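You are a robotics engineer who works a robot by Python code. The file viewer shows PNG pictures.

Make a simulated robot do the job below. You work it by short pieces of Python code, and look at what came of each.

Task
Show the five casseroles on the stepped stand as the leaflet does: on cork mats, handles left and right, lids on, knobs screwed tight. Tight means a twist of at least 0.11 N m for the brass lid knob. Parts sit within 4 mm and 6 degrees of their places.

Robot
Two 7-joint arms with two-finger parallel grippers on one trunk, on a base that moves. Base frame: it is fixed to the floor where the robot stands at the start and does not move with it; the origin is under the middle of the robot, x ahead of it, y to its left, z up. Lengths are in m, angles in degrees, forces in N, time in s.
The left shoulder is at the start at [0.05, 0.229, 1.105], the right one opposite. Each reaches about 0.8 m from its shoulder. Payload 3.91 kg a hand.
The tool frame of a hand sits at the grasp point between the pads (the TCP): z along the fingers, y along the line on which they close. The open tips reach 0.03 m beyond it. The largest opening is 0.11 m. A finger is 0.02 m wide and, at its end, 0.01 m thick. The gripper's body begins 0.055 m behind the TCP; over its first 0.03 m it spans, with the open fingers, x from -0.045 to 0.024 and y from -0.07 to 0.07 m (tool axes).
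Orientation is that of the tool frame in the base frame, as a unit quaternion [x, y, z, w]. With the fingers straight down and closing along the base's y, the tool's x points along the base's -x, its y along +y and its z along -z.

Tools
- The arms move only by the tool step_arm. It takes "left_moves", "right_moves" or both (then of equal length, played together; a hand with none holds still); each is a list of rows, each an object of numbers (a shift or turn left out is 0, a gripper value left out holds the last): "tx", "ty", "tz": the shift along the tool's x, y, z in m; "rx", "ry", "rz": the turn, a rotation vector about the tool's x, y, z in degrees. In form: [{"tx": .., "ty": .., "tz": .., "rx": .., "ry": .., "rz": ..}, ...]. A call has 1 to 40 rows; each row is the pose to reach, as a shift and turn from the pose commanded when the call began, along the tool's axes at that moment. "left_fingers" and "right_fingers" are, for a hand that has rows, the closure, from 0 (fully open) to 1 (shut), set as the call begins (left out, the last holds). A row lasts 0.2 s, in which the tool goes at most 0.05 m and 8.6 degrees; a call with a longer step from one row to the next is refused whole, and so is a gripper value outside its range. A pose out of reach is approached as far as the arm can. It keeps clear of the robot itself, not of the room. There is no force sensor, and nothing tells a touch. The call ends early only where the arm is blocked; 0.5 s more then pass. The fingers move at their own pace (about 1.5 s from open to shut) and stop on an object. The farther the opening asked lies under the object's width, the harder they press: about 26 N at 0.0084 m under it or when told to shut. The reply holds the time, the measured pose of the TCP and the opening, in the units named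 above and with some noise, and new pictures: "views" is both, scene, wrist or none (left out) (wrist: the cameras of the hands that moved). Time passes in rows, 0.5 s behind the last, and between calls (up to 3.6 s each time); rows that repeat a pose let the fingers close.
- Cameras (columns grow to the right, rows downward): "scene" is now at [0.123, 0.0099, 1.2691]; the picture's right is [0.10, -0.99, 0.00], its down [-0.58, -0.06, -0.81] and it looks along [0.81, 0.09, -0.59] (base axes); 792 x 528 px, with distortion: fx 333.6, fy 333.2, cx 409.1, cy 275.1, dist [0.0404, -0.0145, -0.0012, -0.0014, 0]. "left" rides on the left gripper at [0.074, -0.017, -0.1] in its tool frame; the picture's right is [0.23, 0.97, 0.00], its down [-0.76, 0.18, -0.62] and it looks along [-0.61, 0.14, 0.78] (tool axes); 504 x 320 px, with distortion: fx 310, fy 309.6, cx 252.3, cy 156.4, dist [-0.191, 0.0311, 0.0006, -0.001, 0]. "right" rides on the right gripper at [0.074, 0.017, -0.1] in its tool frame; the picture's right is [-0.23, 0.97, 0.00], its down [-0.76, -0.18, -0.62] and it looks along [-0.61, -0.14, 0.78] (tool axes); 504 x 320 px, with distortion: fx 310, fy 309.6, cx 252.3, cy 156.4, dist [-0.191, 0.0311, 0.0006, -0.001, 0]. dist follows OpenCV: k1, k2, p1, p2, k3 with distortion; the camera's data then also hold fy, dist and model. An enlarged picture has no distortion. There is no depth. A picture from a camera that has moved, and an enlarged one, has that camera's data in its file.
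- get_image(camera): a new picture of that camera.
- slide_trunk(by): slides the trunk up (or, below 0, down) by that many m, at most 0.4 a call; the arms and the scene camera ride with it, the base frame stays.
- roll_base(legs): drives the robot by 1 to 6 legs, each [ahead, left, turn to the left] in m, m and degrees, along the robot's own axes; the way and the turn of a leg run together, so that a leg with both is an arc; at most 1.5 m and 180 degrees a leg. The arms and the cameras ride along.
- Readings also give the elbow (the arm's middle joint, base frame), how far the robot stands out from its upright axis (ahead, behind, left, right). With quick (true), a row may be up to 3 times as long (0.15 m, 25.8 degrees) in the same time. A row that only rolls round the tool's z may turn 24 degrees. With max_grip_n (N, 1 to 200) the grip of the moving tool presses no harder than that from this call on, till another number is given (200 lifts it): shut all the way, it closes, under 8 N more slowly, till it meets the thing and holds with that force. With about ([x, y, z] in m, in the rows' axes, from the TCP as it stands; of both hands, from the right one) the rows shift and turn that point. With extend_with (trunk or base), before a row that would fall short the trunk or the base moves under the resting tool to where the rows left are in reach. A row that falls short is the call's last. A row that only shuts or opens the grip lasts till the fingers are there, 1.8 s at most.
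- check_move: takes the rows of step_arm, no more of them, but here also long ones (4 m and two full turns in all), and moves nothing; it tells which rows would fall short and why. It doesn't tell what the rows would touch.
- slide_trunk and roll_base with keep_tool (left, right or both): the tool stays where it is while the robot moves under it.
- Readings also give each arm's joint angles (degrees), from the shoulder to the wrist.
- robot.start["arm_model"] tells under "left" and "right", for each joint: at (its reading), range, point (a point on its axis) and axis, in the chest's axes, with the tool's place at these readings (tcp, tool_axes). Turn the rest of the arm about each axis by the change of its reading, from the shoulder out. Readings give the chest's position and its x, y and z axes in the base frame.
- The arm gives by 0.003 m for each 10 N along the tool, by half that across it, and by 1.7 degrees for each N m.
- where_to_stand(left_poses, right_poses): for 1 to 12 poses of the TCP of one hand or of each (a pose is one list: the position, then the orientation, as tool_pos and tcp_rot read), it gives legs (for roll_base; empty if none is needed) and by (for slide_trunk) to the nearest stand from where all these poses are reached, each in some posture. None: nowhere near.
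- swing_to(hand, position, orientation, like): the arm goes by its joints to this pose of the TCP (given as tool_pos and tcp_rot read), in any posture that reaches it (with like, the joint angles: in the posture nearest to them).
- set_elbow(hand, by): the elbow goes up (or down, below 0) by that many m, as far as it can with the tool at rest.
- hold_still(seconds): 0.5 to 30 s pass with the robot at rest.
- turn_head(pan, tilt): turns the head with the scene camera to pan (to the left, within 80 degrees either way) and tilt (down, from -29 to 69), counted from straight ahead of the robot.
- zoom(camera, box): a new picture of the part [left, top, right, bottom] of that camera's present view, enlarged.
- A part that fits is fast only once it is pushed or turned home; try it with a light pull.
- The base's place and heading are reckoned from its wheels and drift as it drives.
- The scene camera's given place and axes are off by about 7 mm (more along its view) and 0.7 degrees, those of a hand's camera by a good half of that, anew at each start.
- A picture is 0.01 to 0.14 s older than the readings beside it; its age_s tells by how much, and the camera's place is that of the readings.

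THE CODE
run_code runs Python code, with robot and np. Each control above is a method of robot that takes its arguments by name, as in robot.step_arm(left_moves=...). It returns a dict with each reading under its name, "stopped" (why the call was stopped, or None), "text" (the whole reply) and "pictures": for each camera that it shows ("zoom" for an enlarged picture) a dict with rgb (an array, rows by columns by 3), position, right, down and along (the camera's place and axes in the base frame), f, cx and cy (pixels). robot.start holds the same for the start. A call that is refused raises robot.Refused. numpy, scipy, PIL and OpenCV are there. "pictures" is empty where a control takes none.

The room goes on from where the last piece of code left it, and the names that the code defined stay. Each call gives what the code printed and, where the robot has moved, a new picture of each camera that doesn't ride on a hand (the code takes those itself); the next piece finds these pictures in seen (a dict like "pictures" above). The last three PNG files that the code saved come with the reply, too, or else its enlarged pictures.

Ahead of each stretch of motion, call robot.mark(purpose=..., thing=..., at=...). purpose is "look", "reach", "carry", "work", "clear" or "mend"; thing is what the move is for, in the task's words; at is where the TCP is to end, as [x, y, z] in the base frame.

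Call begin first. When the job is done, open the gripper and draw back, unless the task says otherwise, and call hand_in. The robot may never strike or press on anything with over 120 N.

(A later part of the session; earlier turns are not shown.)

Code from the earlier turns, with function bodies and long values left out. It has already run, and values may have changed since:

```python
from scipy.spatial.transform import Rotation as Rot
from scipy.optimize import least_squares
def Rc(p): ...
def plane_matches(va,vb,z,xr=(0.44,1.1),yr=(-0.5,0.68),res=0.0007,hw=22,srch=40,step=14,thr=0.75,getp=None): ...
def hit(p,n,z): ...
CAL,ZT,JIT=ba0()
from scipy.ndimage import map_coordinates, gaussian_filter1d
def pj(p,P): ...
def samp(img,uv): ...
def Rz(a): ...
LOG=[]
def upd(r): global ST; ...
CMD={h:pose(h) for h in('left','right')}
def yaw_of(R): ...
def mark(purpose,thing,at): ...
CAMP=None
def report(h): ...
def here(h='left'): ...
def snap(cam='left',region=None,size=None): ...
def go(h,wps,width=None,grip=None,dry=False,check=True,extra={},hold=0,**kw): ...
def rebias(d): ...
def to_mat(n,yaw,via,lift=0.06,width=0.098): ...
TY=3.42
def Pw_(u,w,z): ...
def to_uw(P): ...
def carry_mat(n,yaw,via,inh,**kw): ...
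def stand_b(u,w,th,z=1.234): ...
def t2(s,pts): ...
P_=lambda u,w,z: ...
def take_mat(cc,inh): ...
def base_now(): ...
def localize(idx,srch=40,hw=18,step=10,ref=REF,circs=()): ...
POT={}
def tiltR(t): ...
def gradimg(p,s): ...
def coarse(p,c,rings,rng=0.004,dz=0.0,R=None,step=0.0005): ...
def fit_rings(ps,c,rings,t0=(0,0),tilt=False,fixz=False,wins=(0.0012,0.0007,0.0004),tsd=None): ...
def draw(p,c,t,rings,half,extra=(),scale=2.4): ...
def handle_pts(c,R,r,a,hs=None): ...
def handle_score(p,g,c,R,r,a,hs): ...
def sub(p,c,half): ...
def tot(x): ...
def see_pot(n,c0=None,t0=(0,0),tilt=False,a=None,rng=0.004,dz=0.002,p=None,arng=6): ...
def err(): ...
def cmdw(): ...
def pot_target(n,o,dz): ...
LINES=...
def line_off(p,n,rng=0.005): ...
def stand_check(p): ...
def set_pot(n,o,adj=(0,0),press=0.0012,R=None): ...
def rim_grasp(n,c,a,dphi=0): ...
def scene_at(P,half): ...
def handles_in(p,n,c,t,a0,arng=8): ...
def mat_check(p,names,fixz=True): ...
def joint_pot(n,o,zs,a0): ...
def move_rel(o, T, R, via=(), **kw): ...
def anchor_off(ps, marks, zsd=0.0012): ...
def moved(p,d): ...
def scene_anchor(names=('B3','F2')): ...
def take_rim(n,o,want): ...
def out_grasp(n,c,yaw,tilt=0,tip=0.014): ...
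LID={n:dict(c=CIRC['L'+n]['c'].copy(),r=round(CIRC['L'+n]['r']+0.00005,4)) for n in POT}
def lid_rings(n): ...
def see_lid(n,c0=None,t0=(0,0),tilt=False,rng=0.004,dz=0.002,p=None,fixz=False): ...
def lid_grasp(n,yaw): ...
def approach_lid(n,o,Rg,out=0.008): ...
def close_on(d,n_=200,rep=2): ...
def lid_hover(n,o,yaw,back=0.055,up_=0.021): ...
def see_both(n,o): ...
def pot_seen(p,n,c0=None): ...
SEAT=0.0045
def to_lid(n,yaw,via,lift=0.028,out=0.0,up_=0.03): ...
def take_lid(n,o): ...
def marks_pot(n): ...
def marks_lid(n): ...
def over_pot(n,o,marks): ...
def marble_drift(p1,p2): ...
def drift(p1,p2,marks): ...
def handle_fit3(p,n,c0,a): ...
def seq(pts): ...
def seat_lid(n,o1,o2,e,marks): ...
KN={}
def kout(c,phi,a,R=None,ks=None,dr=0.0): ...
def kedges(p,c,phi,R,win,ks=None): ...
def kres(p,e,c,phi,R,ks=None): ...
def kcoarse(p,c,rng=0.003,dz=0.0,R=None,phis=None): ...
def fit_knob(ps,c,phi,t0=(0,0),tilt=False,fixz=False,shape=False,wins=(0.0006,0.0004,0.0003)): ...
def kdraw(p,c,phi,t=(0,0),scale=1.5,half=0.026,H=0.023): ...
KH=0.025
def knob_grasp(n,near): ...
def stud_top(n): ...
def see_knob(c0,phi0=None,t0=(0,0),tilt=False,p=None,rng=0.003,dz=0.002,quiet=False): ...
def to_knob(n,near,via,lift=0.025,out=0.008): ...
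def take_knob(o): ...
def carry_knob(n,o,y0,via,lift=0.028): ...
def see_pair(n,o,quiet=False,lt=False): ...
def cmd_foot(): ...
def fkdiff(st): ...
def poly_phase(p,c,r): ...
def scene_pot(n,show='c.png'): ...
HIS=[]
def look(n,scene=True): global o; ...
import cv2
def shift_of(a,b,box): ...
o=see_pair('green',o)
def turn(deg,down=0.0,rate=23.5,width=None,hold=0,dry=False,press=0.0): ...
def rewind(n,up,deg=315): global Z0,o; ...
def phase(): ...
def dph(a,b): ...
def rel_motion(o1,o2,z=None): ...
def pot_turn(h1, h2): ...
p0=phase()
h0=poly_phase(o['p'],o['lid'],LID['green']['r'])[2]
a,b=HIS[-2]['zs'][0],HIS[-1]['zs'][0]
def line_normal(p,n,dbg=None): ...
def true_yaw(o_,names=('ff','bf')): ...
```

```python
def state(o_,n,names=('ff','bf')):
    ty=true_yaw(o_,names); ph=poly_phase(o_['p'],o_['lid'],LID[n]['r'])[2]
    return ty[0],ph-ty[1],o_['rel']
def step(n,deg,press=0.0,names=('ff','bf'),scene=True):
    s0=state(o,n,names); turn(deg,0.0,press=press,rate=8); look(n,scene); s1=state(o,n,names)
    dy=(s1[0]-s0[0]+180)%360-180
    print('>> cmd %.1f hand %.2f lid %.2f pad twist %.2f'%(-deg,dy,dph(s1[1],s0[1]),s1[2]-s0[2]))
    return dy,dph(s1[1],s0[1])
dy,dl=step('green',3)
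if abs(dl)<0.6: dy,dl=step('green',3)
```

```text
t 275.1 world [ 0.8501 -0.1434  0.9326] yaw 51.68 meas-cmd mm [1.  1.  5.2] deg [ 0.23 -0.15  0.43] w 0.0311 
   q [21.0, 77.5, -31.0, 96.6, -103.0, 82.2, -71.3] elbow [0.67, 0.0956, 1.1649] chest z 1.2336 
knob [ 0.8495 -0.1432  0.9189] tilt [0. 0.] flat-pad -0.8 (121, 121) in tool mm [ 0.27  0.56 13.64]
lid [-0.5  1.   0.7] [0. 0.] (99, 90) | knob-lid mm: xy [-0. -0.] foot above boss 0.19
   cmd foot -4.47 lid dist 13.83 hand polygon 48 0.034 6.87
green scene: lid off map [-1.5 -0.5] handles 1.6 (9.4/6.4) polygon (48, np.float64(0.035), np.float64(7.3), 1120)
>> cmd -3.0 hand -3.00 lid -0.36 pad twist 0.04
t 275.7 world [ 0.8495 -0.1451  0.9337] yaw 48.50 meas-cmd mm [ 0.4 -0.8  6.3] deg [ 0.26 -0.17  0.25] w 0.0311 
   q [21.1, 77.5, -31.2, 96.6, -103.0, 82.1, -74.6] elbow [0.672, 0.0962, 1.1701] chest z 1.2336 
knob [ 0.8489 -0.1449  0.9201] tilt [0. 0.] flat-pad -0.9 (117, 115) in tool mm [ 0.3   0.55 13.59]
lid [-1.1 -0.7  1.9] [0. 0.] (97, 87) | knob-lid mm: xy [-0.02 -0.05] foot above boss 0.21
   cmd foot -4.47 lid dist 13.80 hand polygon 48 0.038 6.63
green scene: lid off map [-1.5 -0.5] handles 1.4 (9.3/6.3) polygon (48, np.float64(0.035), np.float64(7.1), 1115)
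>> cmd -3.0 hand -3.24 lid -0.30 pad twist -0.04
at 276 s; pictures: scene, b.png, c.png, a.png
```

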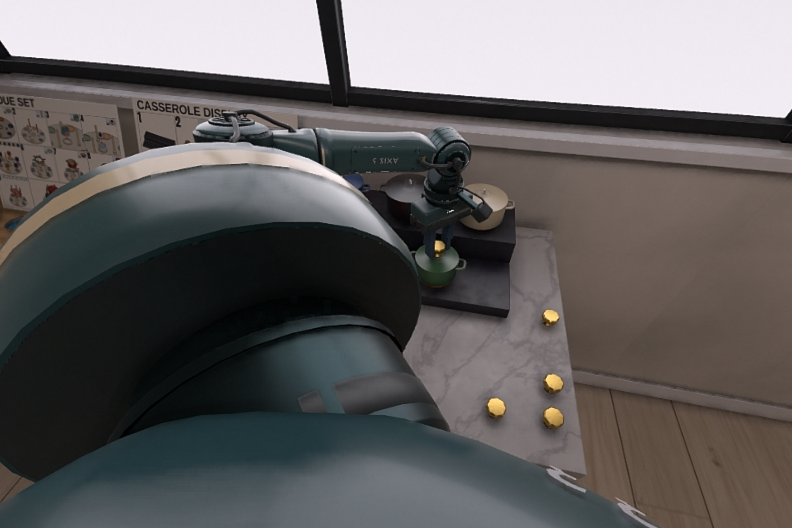

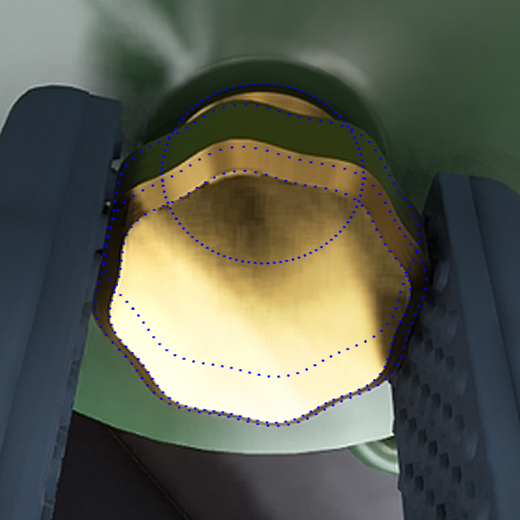

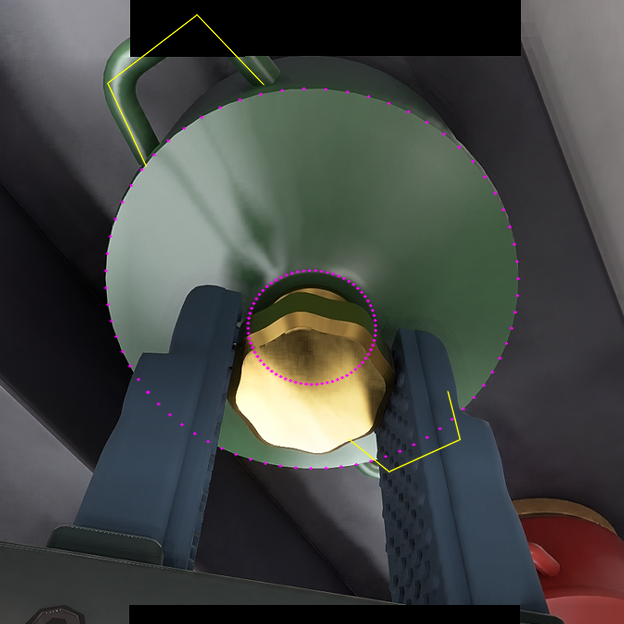

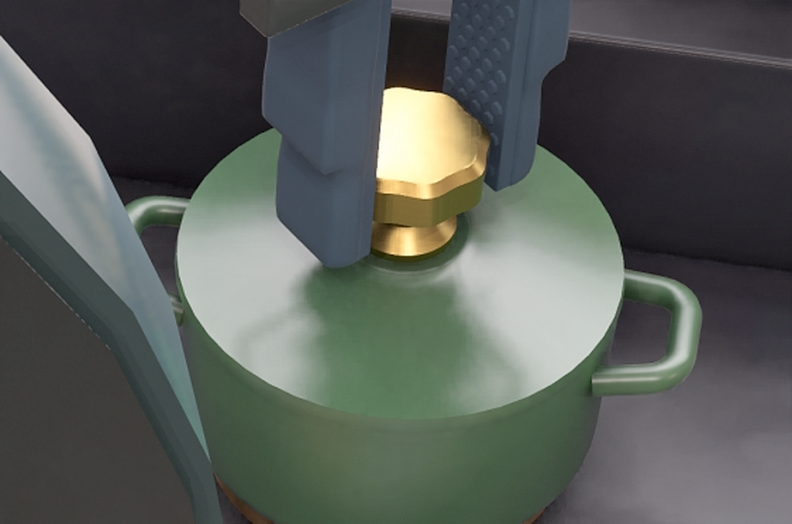

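```python
def regrid(z,ref):
    s=ref['f']/z['f']; A=np.array([[s,0,ref['cx']-s*z['cx']],[0,s,ref['cy']-s*z['cy']]]); return dict(rgb=cv2.warpAffine(z['rgb'].astype(np.uint8),A,ref['rgb'].shape[:2][::-1],flags=cv2.INTER_CUBIC))
ref=HIS[-1]['zs'][0]; S=[h for h in HIS if h['zs'] is not None]
for h in S:
    b=regrid(h['zs'][0],ref)
    try:
        r_=shift_of(ref,b,(632,258,712,402))[1]; l_=shift_of(ref,b,(146,194,174,228))[1]
        print(h['t'],'right',r_,'left',l_,'angle %.2f'%np.degrees(-(r_[1]-l_[1])/(0.685*500)),'handles',round(h['zs'][2],1))
    except Exception as e: print(h['t'],'fail')
```

```text
237.5 fail
237.5 fail
237.5 fail
238.0 fail
238.0 fail
244.1 right [ 0.05 -5.  ] left [-2.61  4.18] angle 1.54 handles 3.2
245.8 right [ 1.19 -7.53] left [-2.8   0.63] angle 1.37 handles 3.4
246.4 right [ 1.08 -7.12] left [-2.59  1.1 ] angle 1.38 handles 3.4
248.2 right [-0.53 -6.15] left [-3.73  0.75] angle 1.15 handles 3.2
256.5 right [-0.44 -2.39] left [-2.29  3.16] angle 0.93 handles 2.8
263.3 right [-0.84 -1.84] left [-2.76  2.91] angle 0.79 handles 2.6
265.3 right [-0.64 -1.08] left [-1.72  2.58] angle 0.61 handles 2.4
272.0 right [ 0.53 -1.43] left [-1.55  0.85] angle 0.38 handles 2.0
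272.8 right [ 0.03 -1.68] left [-2.05  0.87] angle 0.43 handles 2.4
273.6 right [ 0.02 -1.33] left [-1.33  0.7 ] angle 0.34 handles 2.0
274.1 right [ 0.1  -0.62] left [-0.76  1.54] angle 0.36 handles 1.8
274.6 right [ 0.17 -0.73] left [-0.34  1.24] angle 0.33 handles 1.6
275.1 right [ 0.04 -0.53] left [-0.19  0.56] angle 0.18 handles 1.6
275.7 right [0. 0.] left [-0.  0.] angle -0.00 handles 1.4
at 276 s; pictures: none, as the robot has not moved
```

```python
def pot_creep(h1,h2):
    ref=h1['zs'][0]; b=regrid(h2['zs'][0],ref)
    r_=shift_of(ref,b,(632,258,712,402))[1]; l_=shift_of(ref,b,(146,194,174,228))[1]
    print('   pot: right',r_,'left',l_,'angle %.2f'%np.degrees(-(r_[1]-l_[1])/(0.685*500)))
dy,dl=step('green',2.5,press=0.002); pot_creep(HIS[-2],HIS[-1])
```

```text
t 276.1 world [ 0.8493 -0.1439  0.9321] yaw 46.32 meas-cmd mm [0.3 0.5 6.7] deg [ 0.11 -0.23  0.57] w 0.0311 
   q [21.2, 77.5, -31.3, 96.5, -103.0, 82.0, -76.8] elbow [0.672, 0.0962, 1.1701] chest z 1.2337 
knob [ 0.8488 -0.1437  0.9184] tilt [0. 0.] flat-pad -0.8 (110, 108) in tool mm [ 0.26  0.55 13.65]
lid [-1.2  0.5  0.2] [0. 0.] (97, 87) | knob-lid mm: xy [-0.06  0.06] foot above boss 0.23
   cmd foot -6.47 lid dist 13.88 hand polygon 48 0.032 6.14
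green scene: lid off map [-1.4 -0.5] handles 1.2 (9.4/6.4) polygon (48, np.float64(0.034), np.float64(6.92), 1103)
>> cmd -2.5 hand -1.76 lid -0.08 pad twist 0.09
   pot: right [-0.09  0.55] left [ 0.59 -0.26] angle -0.14
at 276 s; pictures: scene, b.png, c.png, a.png
```

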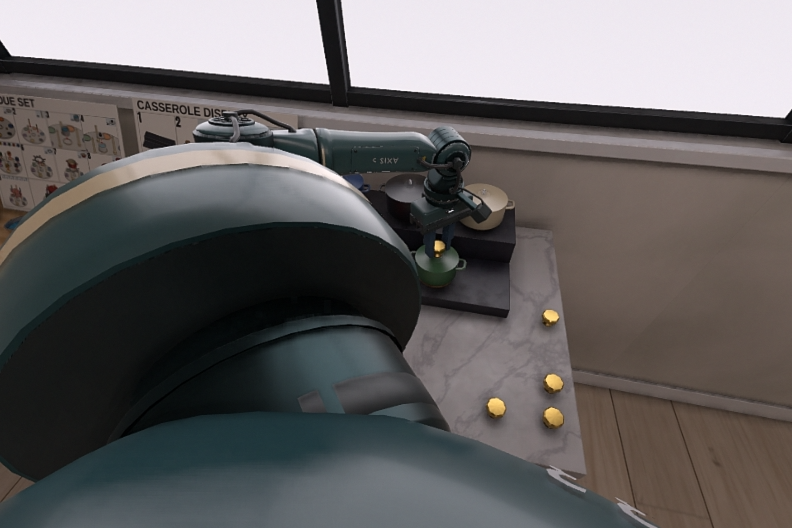

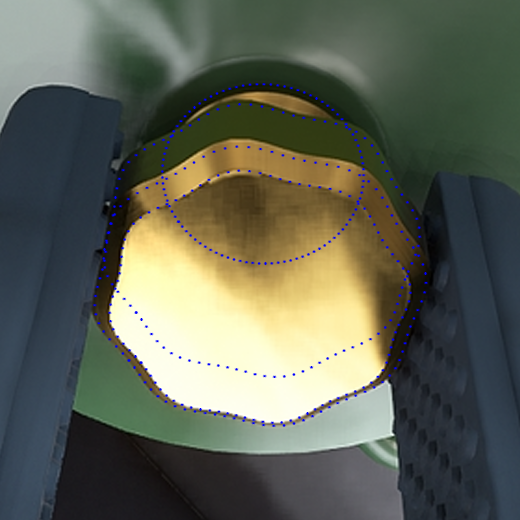

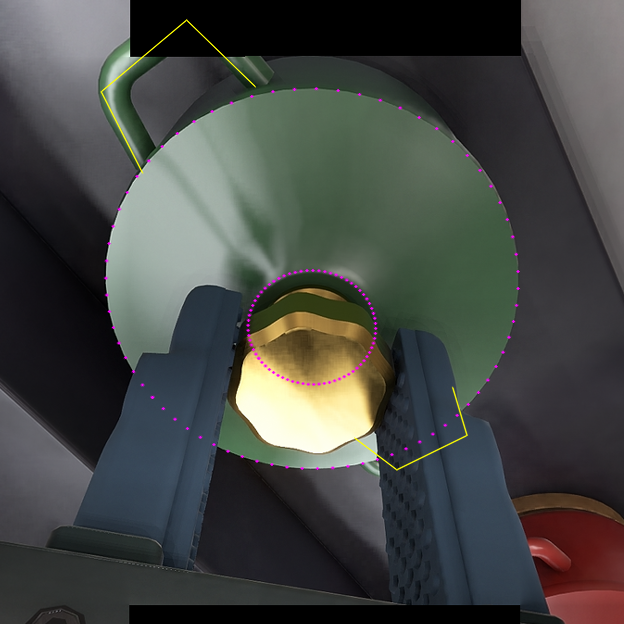

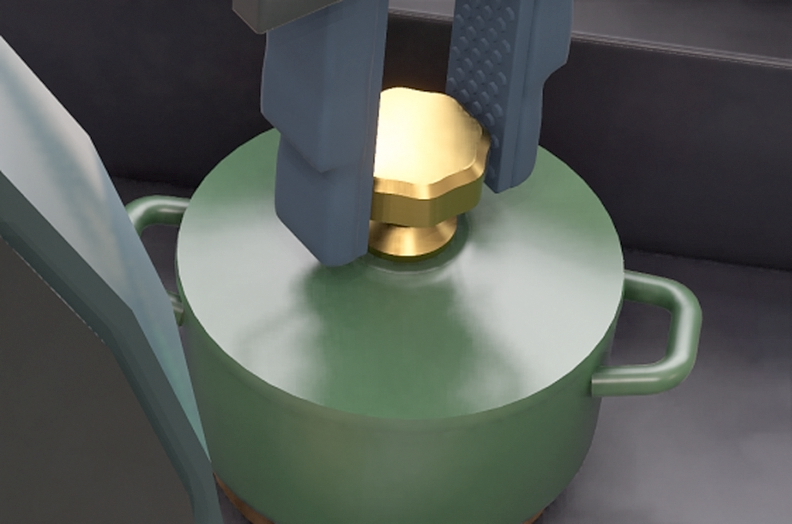

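```python
s0=state(o,'green'); look('green'); s1=state(o,'green'); print(s0,s1); pot_creep(HIS[-2],HIS[-1])
r=robot.get_image(camera='left'); print(r['text'][:1500]); print({k:v for k,v in r['pictures']['left'].items() if k!='rgb'})
print(LOG[-1]['text'])
```

```text
knob [ 0.8488 -0.1437  0.9185] tilt [0. 0.] flat-pad -0.8 (111, 109) in tool mm [ 0.27  0.55 13.62]
lid [-1.2  0.5  0.2] [0. 0.] (98, 87) | knob-lid mm: xy [-0.06  0.05] foot above boss 0.26
   cmd foot -6.47 lid dist 13.88 hand polygon 48 0.032 6.13
green scene: lid off map [-1.4 -0.5] handles 1.2 (9.4/6.4) polygon (48, np.float64(0.033), np.float64(6.92), 1106)
(133.791, np.float64(7.029), np.float64(-0.7840780514979997)) (133.661, np.float64(6.893), np.float64(-0.7586189603872953))
   pot: right [-0. -0.] left [-0.02 -0.01] angle -0.00
taken
{'position': array([ 0.8142, -0.2024,  1.0315]), 'right': array([-0.8674,  0.4977, -0.0025]), 'down': array([0.3868, 0.6771, 0.626 ]), 'along': array([ 0.3134,  0.5421, -0.7798]), 'f': 310.0, 'cx': 252.3, 'cy': 156.4, 'fy': 309.6, 'dist': array([-0.191 ,  0.0311,  0.0006, -0.001 ,  0.    ]), 'model': 'radial', 'age_s': 0.114}
t: 276.1
left_tool_pos: [0.8519, -0.1377, 0.9317]
left_tcp_rot: [-0.399, 0.917, 0.002, 0.002]
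left_gripper_width: 0.0311
left_joint angles: [21.2, 77.5, -31.3, 96.5, -103.0, 82.0, -76.8]
left_elbow: [0.672, 0.0962, 1.1701]
right_tool_pos: [0.3679, -0.6212, 1.3003]
right_tcp_rot: [0.367, 0.93, 0.001, 0.001]
right_gripper_width: 0.1099
right_joint angles: [120.2, 46.3, -78.4, 104.0, -59.0, 115.5, -112.9]
right_elbow: [0.1194, -0.7128, 1.3506]
left joints allow a turn about the tool's z of: [90.0, -270.0]
trunk travel left (down, up): [-0.453, 0.05]
robot x, y, heading: [0.2428, -0.2256, -43.0]
stands out: [0.442, 0.295, 0.588, 0.507]
chest position: [0.2392, -0.2256, 1.2337]
chest axes: [[0.7299, -0.6836, 0.0009], [0.6836, 0.7299, 0.001], [-0.0014, -0.0001, 1.0]]
head pan, tilt: [57.9, 48.0]
at 276 s; pictures: b.png, c.png, a.png
```

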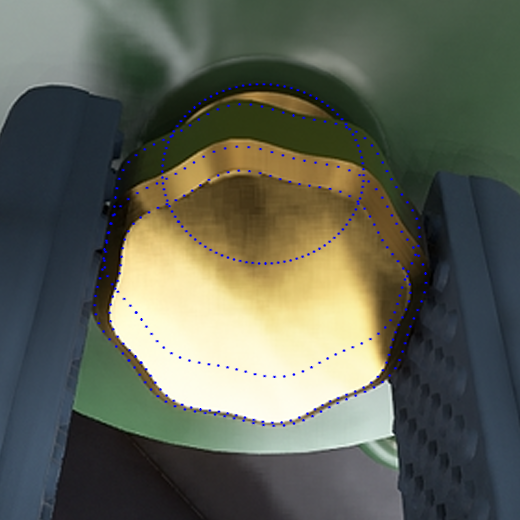

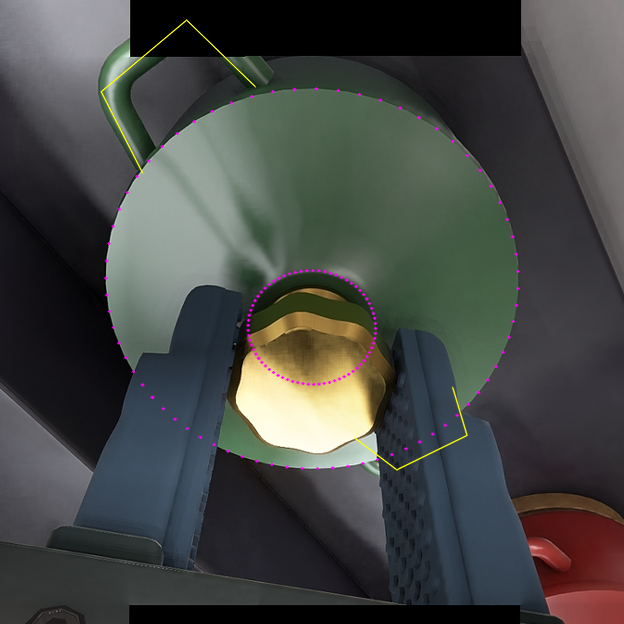

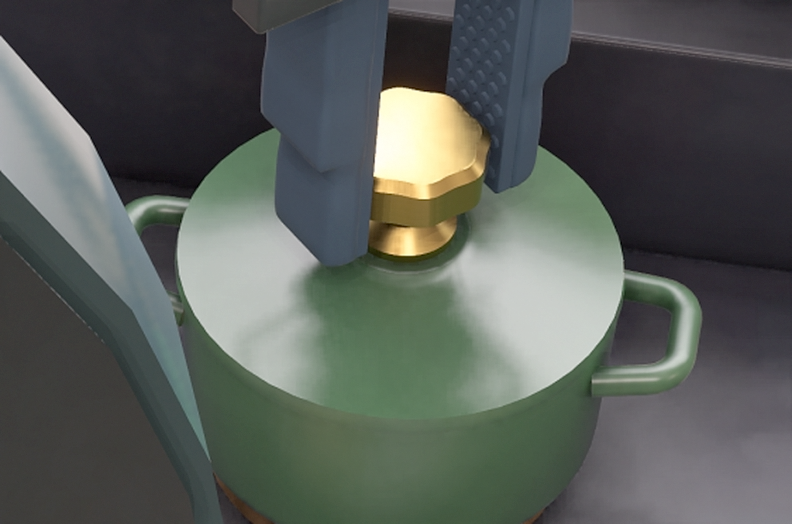

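```python
def true_yaw(o_,names=('ff',)):
    # one stand edge, hand taken as level
    a=line_normal(o_['p'],names[0])
    if a is None: return None
    nt=o_['R'].T@a[0]; dt=np.cross(nt,[0,0,1.0]); dw=o_['R']@dt
    if dw[1]<0: dt,dw=-dt,-dw
    return round(float(np.degrees(np.arctan2(dt[1],dt[0]))),3),round(float(np.degrees(np.arctan2(dw[1],dw[0]))-90-TY),3),a[1:]
def state(o_,n,names=('ff',)):
    ty=true_yaw(o_,names); ph=poly_phase(o_['p'],o_['lid'],LID[n]['r'])[2]
    return ty[0],ph-ty[1],o_['rel']
for h in HIS[-9:]: print(h['t'],'read yaw %.2f'%yaw_of(h['o']['R']),true_yaw(h['o']),np.round(state(h['o'],'green'),2))
def turn(deg,down=0.0,rate=23.5,width=None,hold=0,dry=False,press=0.0,settle=0):
    P,R=CMD['left']; n=max(1,int(np.ceil(abs(deg)/rate)))
    st=np.ones(n+(1 if n>2 else 0))
    if n>2: st[0]=st[-1]=0.5
    s=np.cumsum(st)/st.sum()
    rows=[dict(tx=0.0)]*hold+[dict(rz=float(deg*a),tz=float(down*a+press*min(1,(i+1)/min(3,len(s))))) for i,a in enumerate(s)]
    rows+=[rows[-1]]*settle
    t=robot.check_move(left_moves=rows)['text']
    if dry: print(t); return
    if 'every row' not in t: raise RuntimeError(t)
    a=dict(left_moves=rows)
    if width is not None: a['left_fingers']=float(1-width/0.11)
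    r=upd(robot.step_arm(**a)); CMD['left']=(P+R@[0,0,down+press],R@Rot.from_euler('z',deg,degrees=True).as_matrix())
    report('left')
    if r['stopped'] or 'short' in r['text']: print(r['text']); raise RuntimeError('stopped')
    return r
def step(n,deg,press=0.0,names=('ff',),scene=True,settle=0):
    s0=state(o,n,names); turn(deg,0.0,press=press,rate=8,settle=settle); look(n,scene); s1=state(o,n,names)
    dy=(s1[0]-s0[0]+180)%360-180
    print('>> cmd %.1f hand %.2f lid %.2f pad twist %.2f'%(-deg,dy,dph(s1[1],s0[1]),s1[2]-s0[2]))
    return dy,dph(s1[1],s0[1])
dy,dl=step('green',1.5,press=-0.0035,settle=1); pot_creep(HIS[-2],HIS[-1])
```

```text
272.0 read yaw 132.12 (-140.831, -0.466, (229, 0.06)) [-140.83    3.57   -0.8 ]
272.8 read yaw 91.14 (178.276, -0.552, (136, 0.05)) [178.28   3.2   -0.81]
273.6 read yaw 57.35 (144.376, -0.448, (222, 0.05)) [144.38   0.45  -0.75]
274.1 read yaw 57.41 (144.031, -0.044, (223, 0.05)) [144.03   0.12  -0.71]
274.6 read yaw 54.67 (141.668, -0.421, (218, 0.06)) [141.67   7.63  -0.87]
275.1 read yaw 51.68 (138.826, -0.562, (217, 0.06)) [138.83   7.43  -0.83]
275.7 read yaw 48.50 (135.579, -0.498, (218, 0.06)) [135.58   7.13  -0.88]
276.1 read yaw 46.32 (133.813, -0.91, (222, 0.06)) [133.81   7.05  -0.78]
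276.1 read yaw 46.32 (133.813, -0.911, (222, 0.06)) [133.81   7.04  -0.76]
t 276.5 world [ 0.849  -0.1444  0.9326] yaw 44.46 meas-cmd mm [-0.1 -0.1  3.7] deg [ 0.13 -0.02  0.21] w 0.0311 
   q [21.2, 77.7, -31.3, 96.6, -102.7, 82.1, -78.7] elbow [0.672, 0.0962, 1.1701] chest z 1.2333 
knob [ 0.8484 -0.1442  0.9189] tilt [0. 0.] flat-pad -0.8 (114, 107) in tool mm [ 0.28  0.56 13.63]
lid [-1.7  0.   0.7] [0. 0.] (96, 87) | knob-lid mm: xy [ 0.02 -0.02] foot above boss 0.19
   cmd foot -2.97 lid dist 13.82 hand polygon 48 0.030 5.66
green scene: lid off map [-1.4 -0.6] handles 0.8 (9.3/6.5) polygon (48, np.float64(0.037), np.float64(6.11), 1091)
>> cmd -1.5 hand -2.40 lid -1.00 pad twist -0.05
   pot: right [0.06 0.23] left [ 0.19 -1.22] angle -0.24
at 277 s; pictures: scene, b.png, c.png, a.png
```

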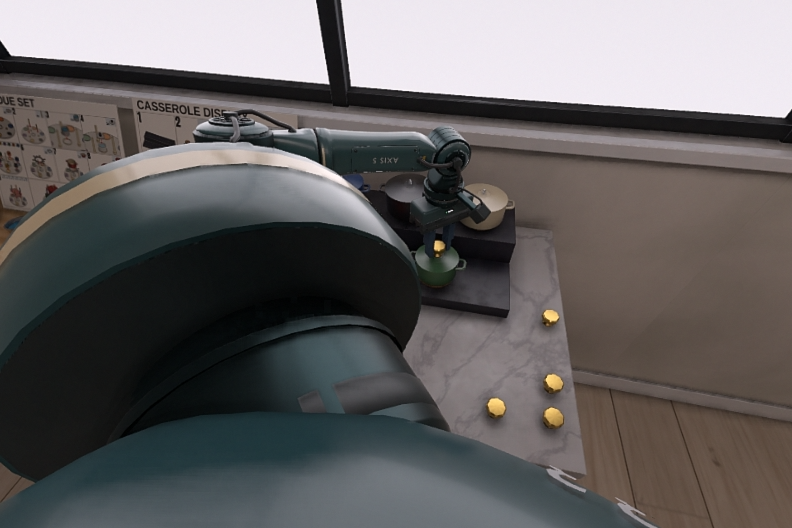

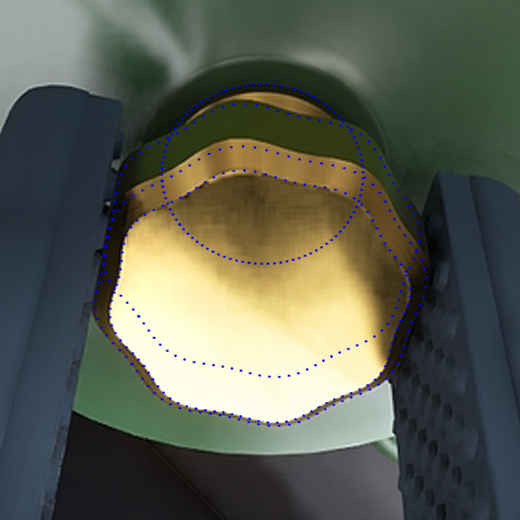

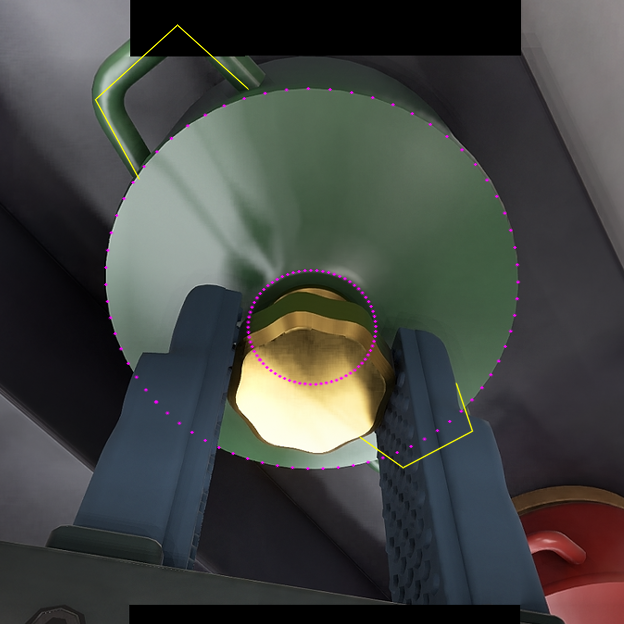

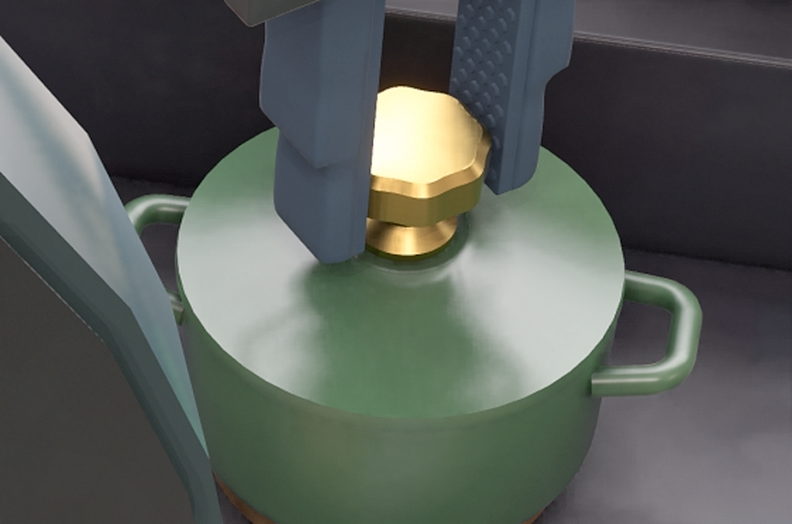

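```python
def rolls(prof,width=None):
    # rows of (clockwise degrees, sink) from the commanded pose
    P,R=CMD['left']; rows=[dict(rz=float(a),tz=float(d)) for a,d in prof]
    t=robot.check_move(left_moves=rows)['text']
    if 'every row' not in t: raise RuntimeError(t)
    a=dict(left_moves=rows)
    if width is not None: a['left_fingers']=float(1-width/0.11)
    r=upd(robot.step_arm(**a)); deg,d=prof[-1]; CMD['left']=(P+R@[0,0,d],R@Rot.from_euler('z',deg,degrees=True).as_matrix())
    report('left')
    if r['stopped'] or 'short' in r['text']: print(r['text']); raise RuntimeError('stopped')
    return r
def watch(n,prof,names=('ff',),scene=True,width=None):
    s0=state(o,n,names); rolls(prof,width); look(n,scene); s1=state(o,n,names); dy=(s1[0]-s0[0]+180)%360-180
    print('>> cmd %.1f hand %.2f lid %.2f pad twist %.2f'%(-prof[-1][0],dy,dph(s1[1],s0[1]),s1[2]-s0[2]),'age',CAMP.get('age_s')); return dy,dph(s1[1],s0[1])
watch('green',[(0,0.0035),(2.5,0.0035),(5,0.0035),(5,0.0035),(5,0.0035)]); pot_creep(HIS[-2],HIS[-1])
```

```text
t 277.6 world [ 0.8498 -0.1448  0.933 ] yaw 39.80 meas-cmd mm [ 0.7 -0.4  7.6] deg [ 0.05 -0.21  0.55] w 0.0311 
   q [21.4, 77.6, -31.6, 96.6, -102.9, 81.9, -83.2] elbow [0.672, 0.0962, 1.1701] chest z 1.234 
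knob [ 0.8493 -0.1445  0.9194] tilt [0. 0.] flat-pad -0.7 (100, 96) in tool mm [ 0.26  0.55 13.64]
lid [-0.7 -0.4  1.2] [0. 0.] (100, 91) | knob-lid mm: xy [-0.04  0.05] foot above boss 0.18
   cmd foot -6.47 lid dist 13.82 hand polygon 48 0.037 4.45
green scene: lid off map [-1.6 -0.9] handles 0.6 (9.7/6.5) polygon (48, np.float64(0.039), np.float64(4.39), 1057)
>> cmd -5.0 hand -4.92 lid -1.47 pad twist 0.13 age 0.097
   pot: right [-0.26  1.89] left [ 0.83 -0.83] angle -0.46
at 278 s; pictures: scene, b.png, c.png, a.png
```

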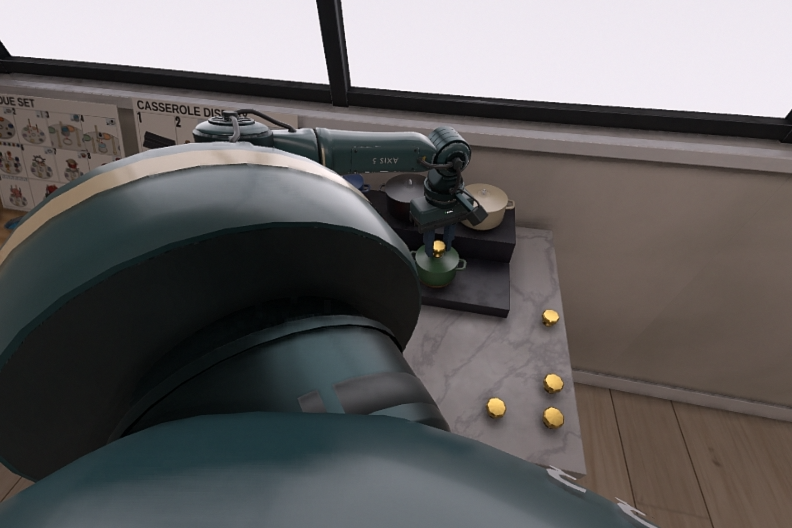

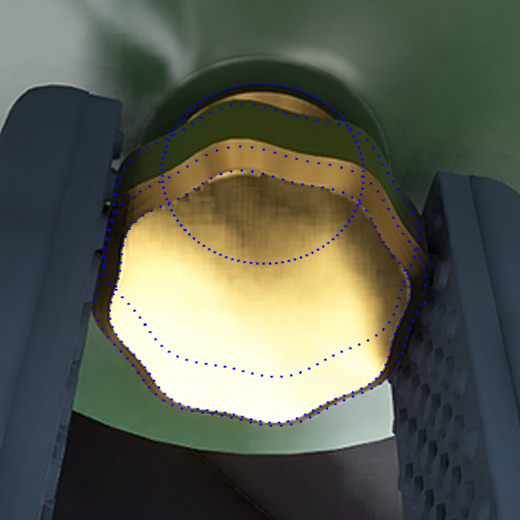

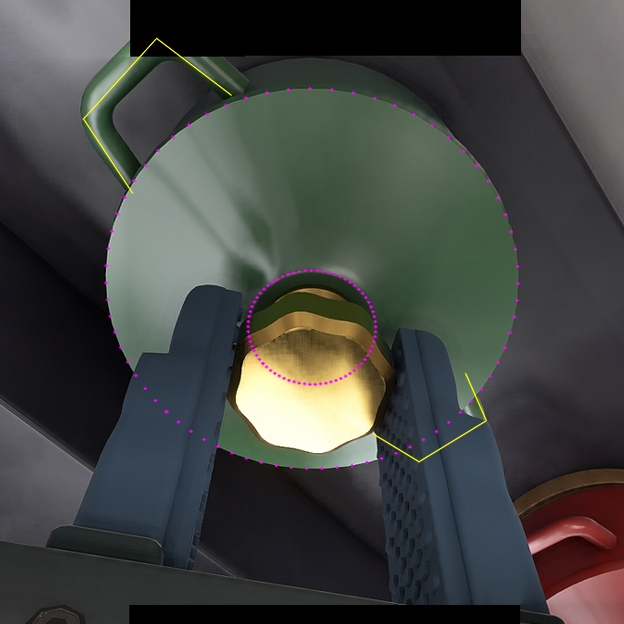

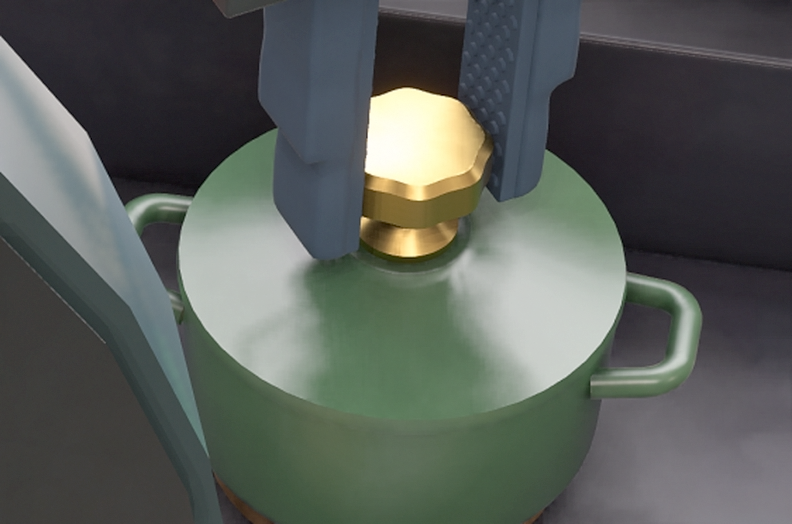

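```python
mark('clear','brass lid knob',cmdw()[0]+[0,0,0.0067])
watch('green',[(0,-0.0067),(0,-0.0067),(0,-0.0067)],width=0.048); pot_creep(HIS[-2],HIS[-1])
```

```text
t 278.3 world [ 0.8485 -0.1437  0.9329] yaw 39.35 meas-cmd mm [-0.6  0.6  0.8] deg [-0.05  0.36  0.1 ] w 0.0479 
   q [21.5, 77.7, -31.5, 96.6, -102.3, 82.1, -83.9] elbow [0.6685, 0.095, 1.1665] chest z 1.233 
knob [ 0.8488 -0.1434  0.9191] tilt [0. 0.] flat-pad -0.4 (103, 102) in tool mm [-0.48 -0.02 13.77]
lid [-1.3  0.8  0.8] [0. 0.] (101, 89) | knob-lid mm: xy [0.04 0.02] foot above boss 0.31
   cmd foot 0.23 lid dist 14.08 hand polygon 48 0.040 4.31
green scene: lid off map [-1.4 -0.9] handles 0.4 (10.0/6.5) polygon (48, np.float64(0.04), np.float64(4.24), 972)
>> cmd 0.0 hand -0.59 lid -0.28 pad twist 0.26 age 0.096
   pot: right [ 0.6  -0.94] left [ 0.95 -2.12] angle -0.20
at 278 s; pictures: scene, b.png, c.png, a.png
```

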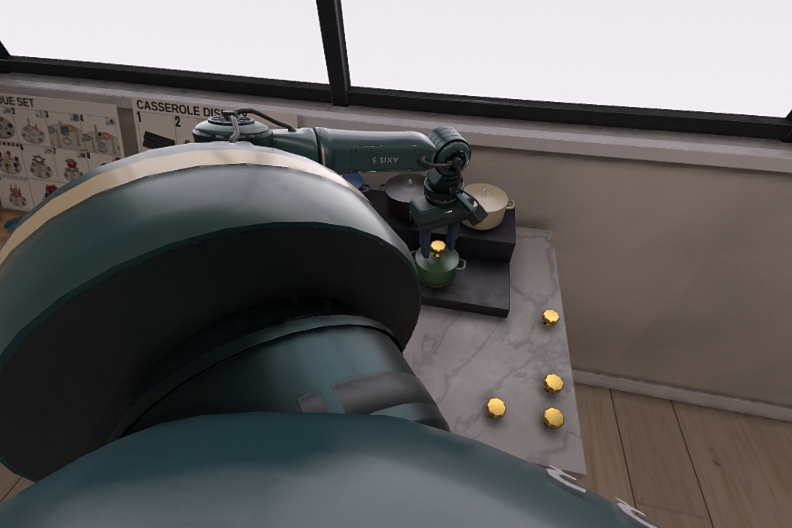

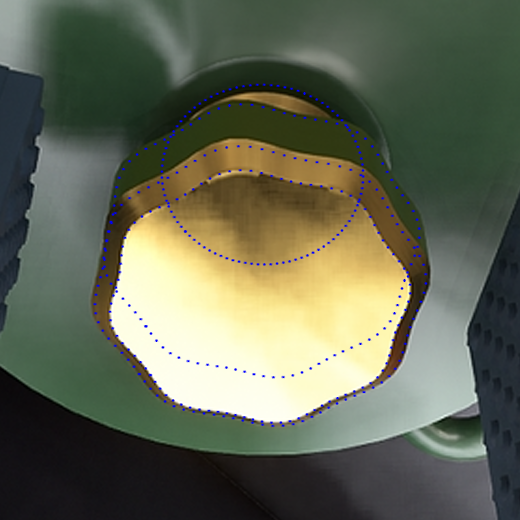

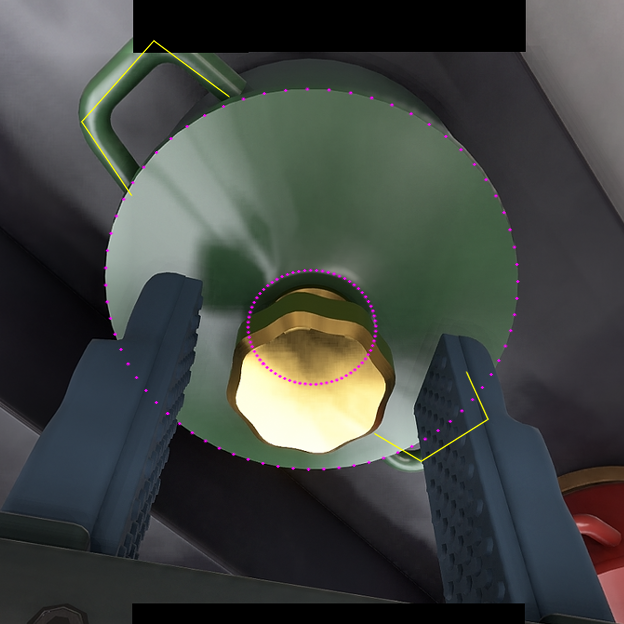

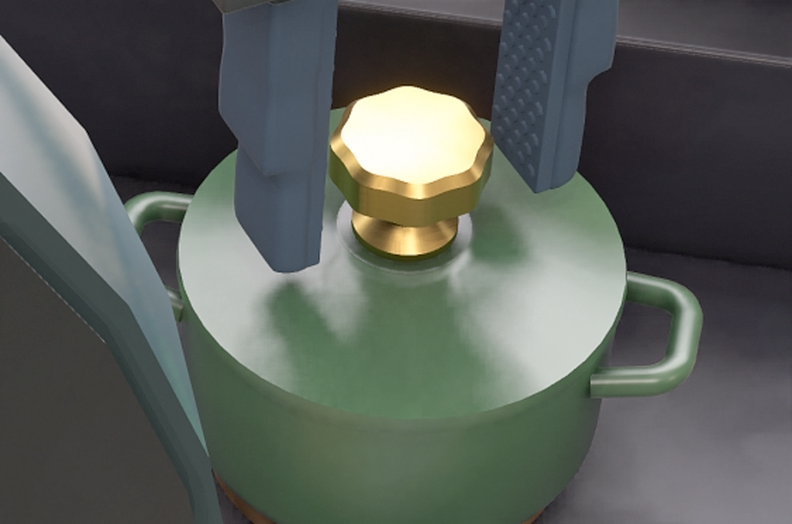

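```python
am=robot.start['arm_model']['left']
print([ (j['range']) for j in (am['joints'] if 'joints' in am else am.values()) if isinstance(j,dict) and 'range' in j])
print({n:(LID[n]['c'].round(4),round(LID[n]['r'],4)) for n in LID}); print({n:(KN[n]['c'].round(4),round(np.degrees(KN[n]['phi']),1)) for n in KN})
print(cmdw()[0],yaw_of(cmdw()[1]))
P,R=cmdw()
print(seq([(P,39-80),(P,-47),(P,-50),(P,-53),(P,-56),(P,-60)]))
print(seq([(P,150),(P,280),(P,295),(P,300),(P,305),(P,310),(P,315),(P,320)]))
```

```text
[]
{'blue': (array([0.9751, 0.1138, 0.9485]), np.float64(0.0505)), 'black': (array([ 0.984 , -0.0508,  0.9558]), np.float64(0.0585)), 'cream': (array([ 0.9953, -0.2152,  0.9515]), np.float64(0.0545)), 'red': (array([0.84  , 0.0257, 0.8805]), np.float64(0.0425)), 'green': (array([ 0.85  , -0.1442,  0.8845]), np.float64(0.0465))}
{'k1': (array([ 0.5556, -0.2411,  0.8241]), np.float64(9.6)), 'k2': (array([ 0.5855, -0.3029,  0.8241]), np.float64(2.0)), 'k3': (array([ 0.5937, -0.3951,  0.8241]), np.float64(16.6)), 'k4': (array([ 0.6557, -0.3974,  0.824 ]), np.float64(1.5)), 'k5': (array([ 0.803 , -0.3965,  0.8239]), np.float64(38.8))}
[ 0.8491 -0.1443  0.9321] 39.249999999999986
left hand would fall short: row 5, 6 (row 5: joint 7 at its end (1 is at the shoulder); short by 0.0 m and 5.0 degrees; another posture of the arm reaches the last pose; with extend_with the robot looks for a place from which the rows are in reach)
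left hand would fall short: row 8 (row 8: joint 6, 7 at its end (1 is at the shoulder); short by 0.001 m and 4.0 degrees; another posture of the arm reaches the last pose; with extend_with the robot looks for a place from which the rows are in reach)
at 278 s; pictures: scene
```

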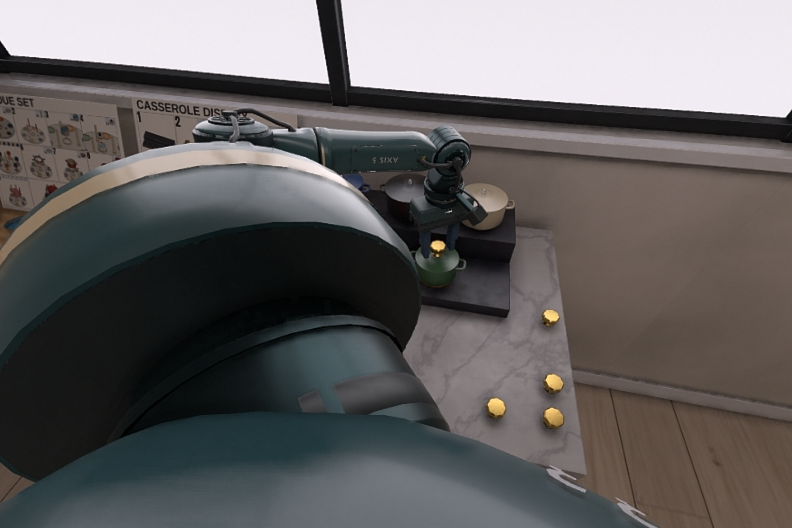

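```python
print(str(am)[:900])
import re
YL={}
for n in('red','blue','black','cream'):
    T=stud_top(n)+[0,0,KH+0.013-0.008]; P,R=cmdw(); ys=np.arange(10,-100,-3.0)
    t=seq([(P+[0,0,0.1],39),(T+[0,0,0.03],39),(T,39)]+[(T,y) for y in ys])
    k=int(re.search(r'row (\d+)',t).group(1))-4; YL[n]=ys[k-1]; print(n,T.round(4),'last ok yaw',YL[n],t[:60],t[t.find('('):][:90])
    y0=YL[n]+8+315
    print('   start',y0,seq([(P+[0,0,0.1],39),(T+[0,0,0.03],170),(T,y0-20),(T,y0),(T,y0-150),(T,y0-315)])[:200])
```

```text
{'at': [118.04, 21.37, -84.66, 65.29, -71.39, 114.32, -130.77], 'range': [[-66.0, 170.0], [-23.0, 147.0], [-147.0, 147.0], [2.0, 144.0], [-164.0, 164.0], [-115.0, 115.0], [-172.0, 172.0]], 'point': [[0.05, 0.1646, 0.0], [0.05, 0.229, 0.0], [0.1264, 0.2629, 0.0407], [0.3103, 0.3234, 0.1408], [0.38, 0.2715, 0.1862], [0.5014, 0.1308, 0.2704], [0.5014, 0.1308, 0.2154]], 'axis': [[0.0, -1.0, 0.0], [-0.4701, 0.0, 0.8826], [-0.8219, -0.3644, -0.4378], [0.4981, -0.0867, -0.8628], [-0.5947, 0.69, -0.4127], [0.757, 0.6534, 0.0014], [-0.0016, -0.0003, 1.0]], 'slides': [False, False, False, False, False, False, False], 'tcp': [0.5017, 0.1308, 0.0804], 'tool_axes': [[-1.0, -0.0005, -0.0016], [-0.0005, 1.0, 0.0003], [0.0016, 0.0003, -1.0]]}
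red [0.84   0.0257 0.929 ] last ok yaw -29.0 left hand would fall short: row 18, 19, 20, 21, 22, 23, 24,  (row 18: joint 7 at its end (1 is at the shoulder); short by 0.001 m and 5.0 degrees; anot
   start 294.0 every row is in reach
blue [0.9751 0.1138 0.997 ] last ok yaw 7.0 left hand would fall short: row 6, 7, 8, 9, 10, 11, 12, 13,  (row 6: joint 7 at its end (1 is at the shoulder); short by 0.0 m and 3.0 degrees; another
   start 330.0 every row is in reach
black [ 0.984  -0.0508  1.0043] last ok yaw -17.0 left hand would fall short: row 14, 15, 16, 17, 18, 19, 20,  (row 14: joint 7 at its end (1 is at the shoulder); short by 0.001 m and 3.0 degrees; anot
   start 306.0 every row is in reach
cream [ 0.9953 -0.2152  1.    ] last ok yaw -29.0 left hand would fall short: row 18, 19, 20, 21, 22, 23, 24,  (row 18: joint 7 at its end (1 is at the shoulder); short by 0.0 m and 4.0 degrees; anothe
   start 294.0 every row is in reach
at 278 s; pictures: scene
```

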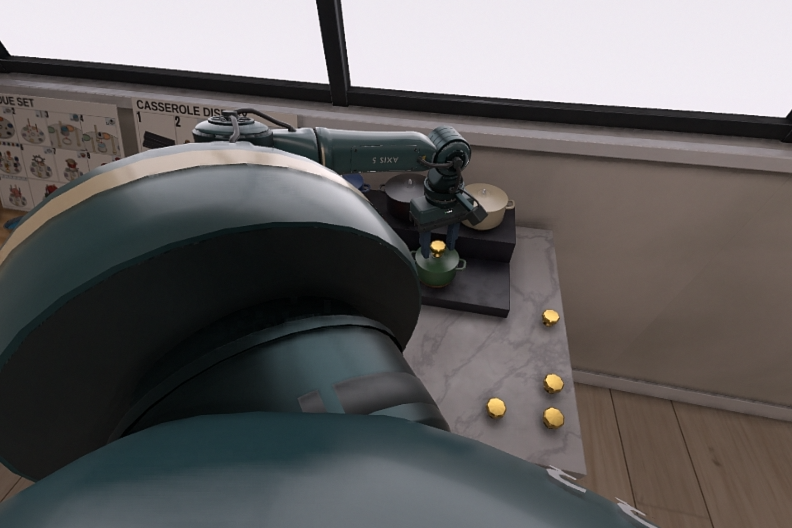

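```python
Y0=dict(red=298,blue=334,black=310,cream=298)
o=to_knob('k2',150,[],lift=0.034)
```

```text
t 283.2 world [ 0.5852 -0.3034  0.8585] yaw 159.50 meas-cmd mm [-0.4 -1.   0.5] deg [ 0.34 -0.09  0.04] w 0.0479 
   q [17.8, 42.7, -47.7, 124.5, -137.9, 100.2, 80.8] elbow [0.6326, -0.0047, 1.0109] chest z 1.2343 
knob [ 0.5857 -0.3041  0.823 ] tilt [0. 0.] flat-pad 0.1 (120, 113) in tool mm [ 0.75  0.69 35.54]
at 283 s; pictures: scene, a.png, b.png
```

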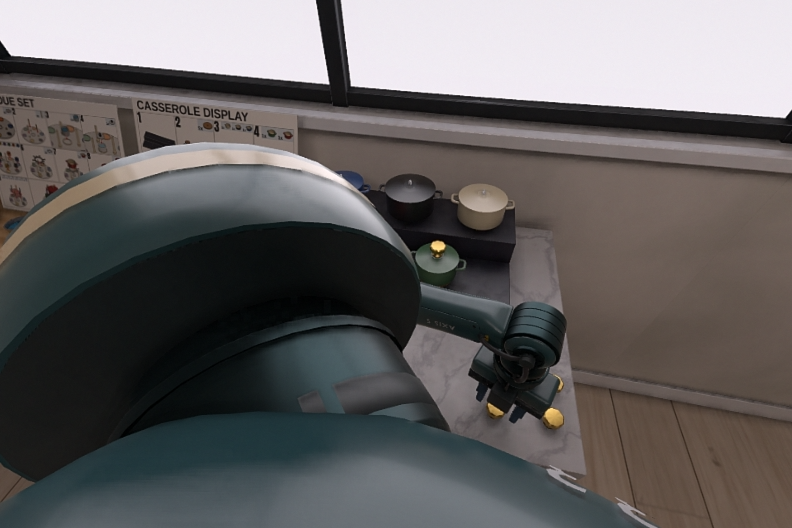

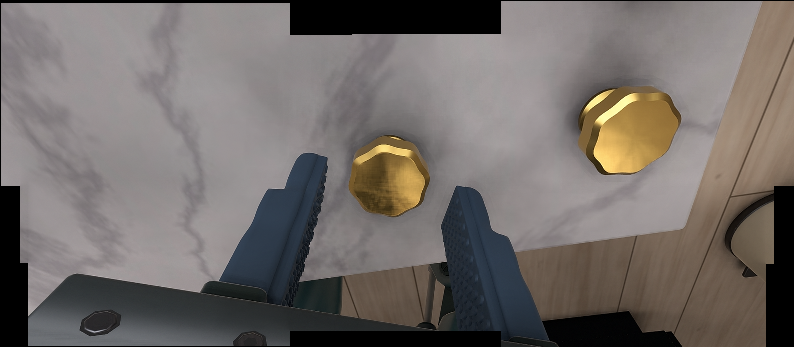

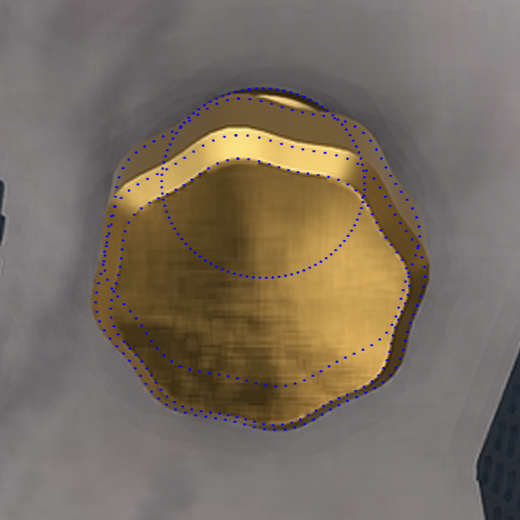

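```python
o=take_knob(o)
carry_knob('red',o,Y0['red'],[])
o=see_pair('red',o); Z0=cmdw()[0][2]-o['e'][2]
```

```text
t 284.3 world [ 0.584  -0.3039  0.8376] yaw 159.41 meas-cmd mm [-2.3 -1.2  1. ] deg [ 0.19 -0.04 -0.11] w 0.0479 
   q [16.5, 42.4, -49.0, 121.5, -140.1, 96.7, 79.6] elbow [0.6269, -0.0047, 1.0048] chest z 1.2343 
knob [ 0.5837 -0.3042  0.8245] tilt [0. 0.] flat-pad 0.1 (116, 112) in tool mm [-0.16  0.47 13.12]
t 285.1 world [ 0.584  -0.3038  0.8373] yaw 159.41 meas-cmd mm [-2.3 -1.1  0.7] deg [ 0.21 -0.04 -0.11] w 0.031 
   q [16.4, 42.4, -49.1, 121.5, -140.1, 96.7, 79.6] elbow [0.6269, -0.0047, 1.0048] chest z 1.2343 
knob [ 0.5837 -0.3042  0.8246] tilt [-0.24 -0.12] flat-pad 0.3 (112, 100) in tool mm [-0.13  0.53 12.64]
t 289.8 world [0.8394 0.0252 0.9414] yaw -62.05 meas-cmd mm [-0.1 -0.4  0.7] deg [ 0.06  0.06 -0.05] w 0.031 
   q [-40.3, 61.9, 45.1, 96.4, -110.8, 93.4, 148.3] elbow [0.5726, 0.164, 1.1201] chest z 1.2316 
knob [0.8399 0.0253 0.9288] tilt [0. 0.] flat-pad 0.1 (84, 83) in tool mm [-0.15  0.52 12.63]
lid [-0.2 -0.3 -0.2] [0. 0.] (83, 80) | knob-lid mm: xy [ 0.04 -0.08] foot above boss 14.96
at 290 s; pictures: scene, a.png, b.png, c.png
```

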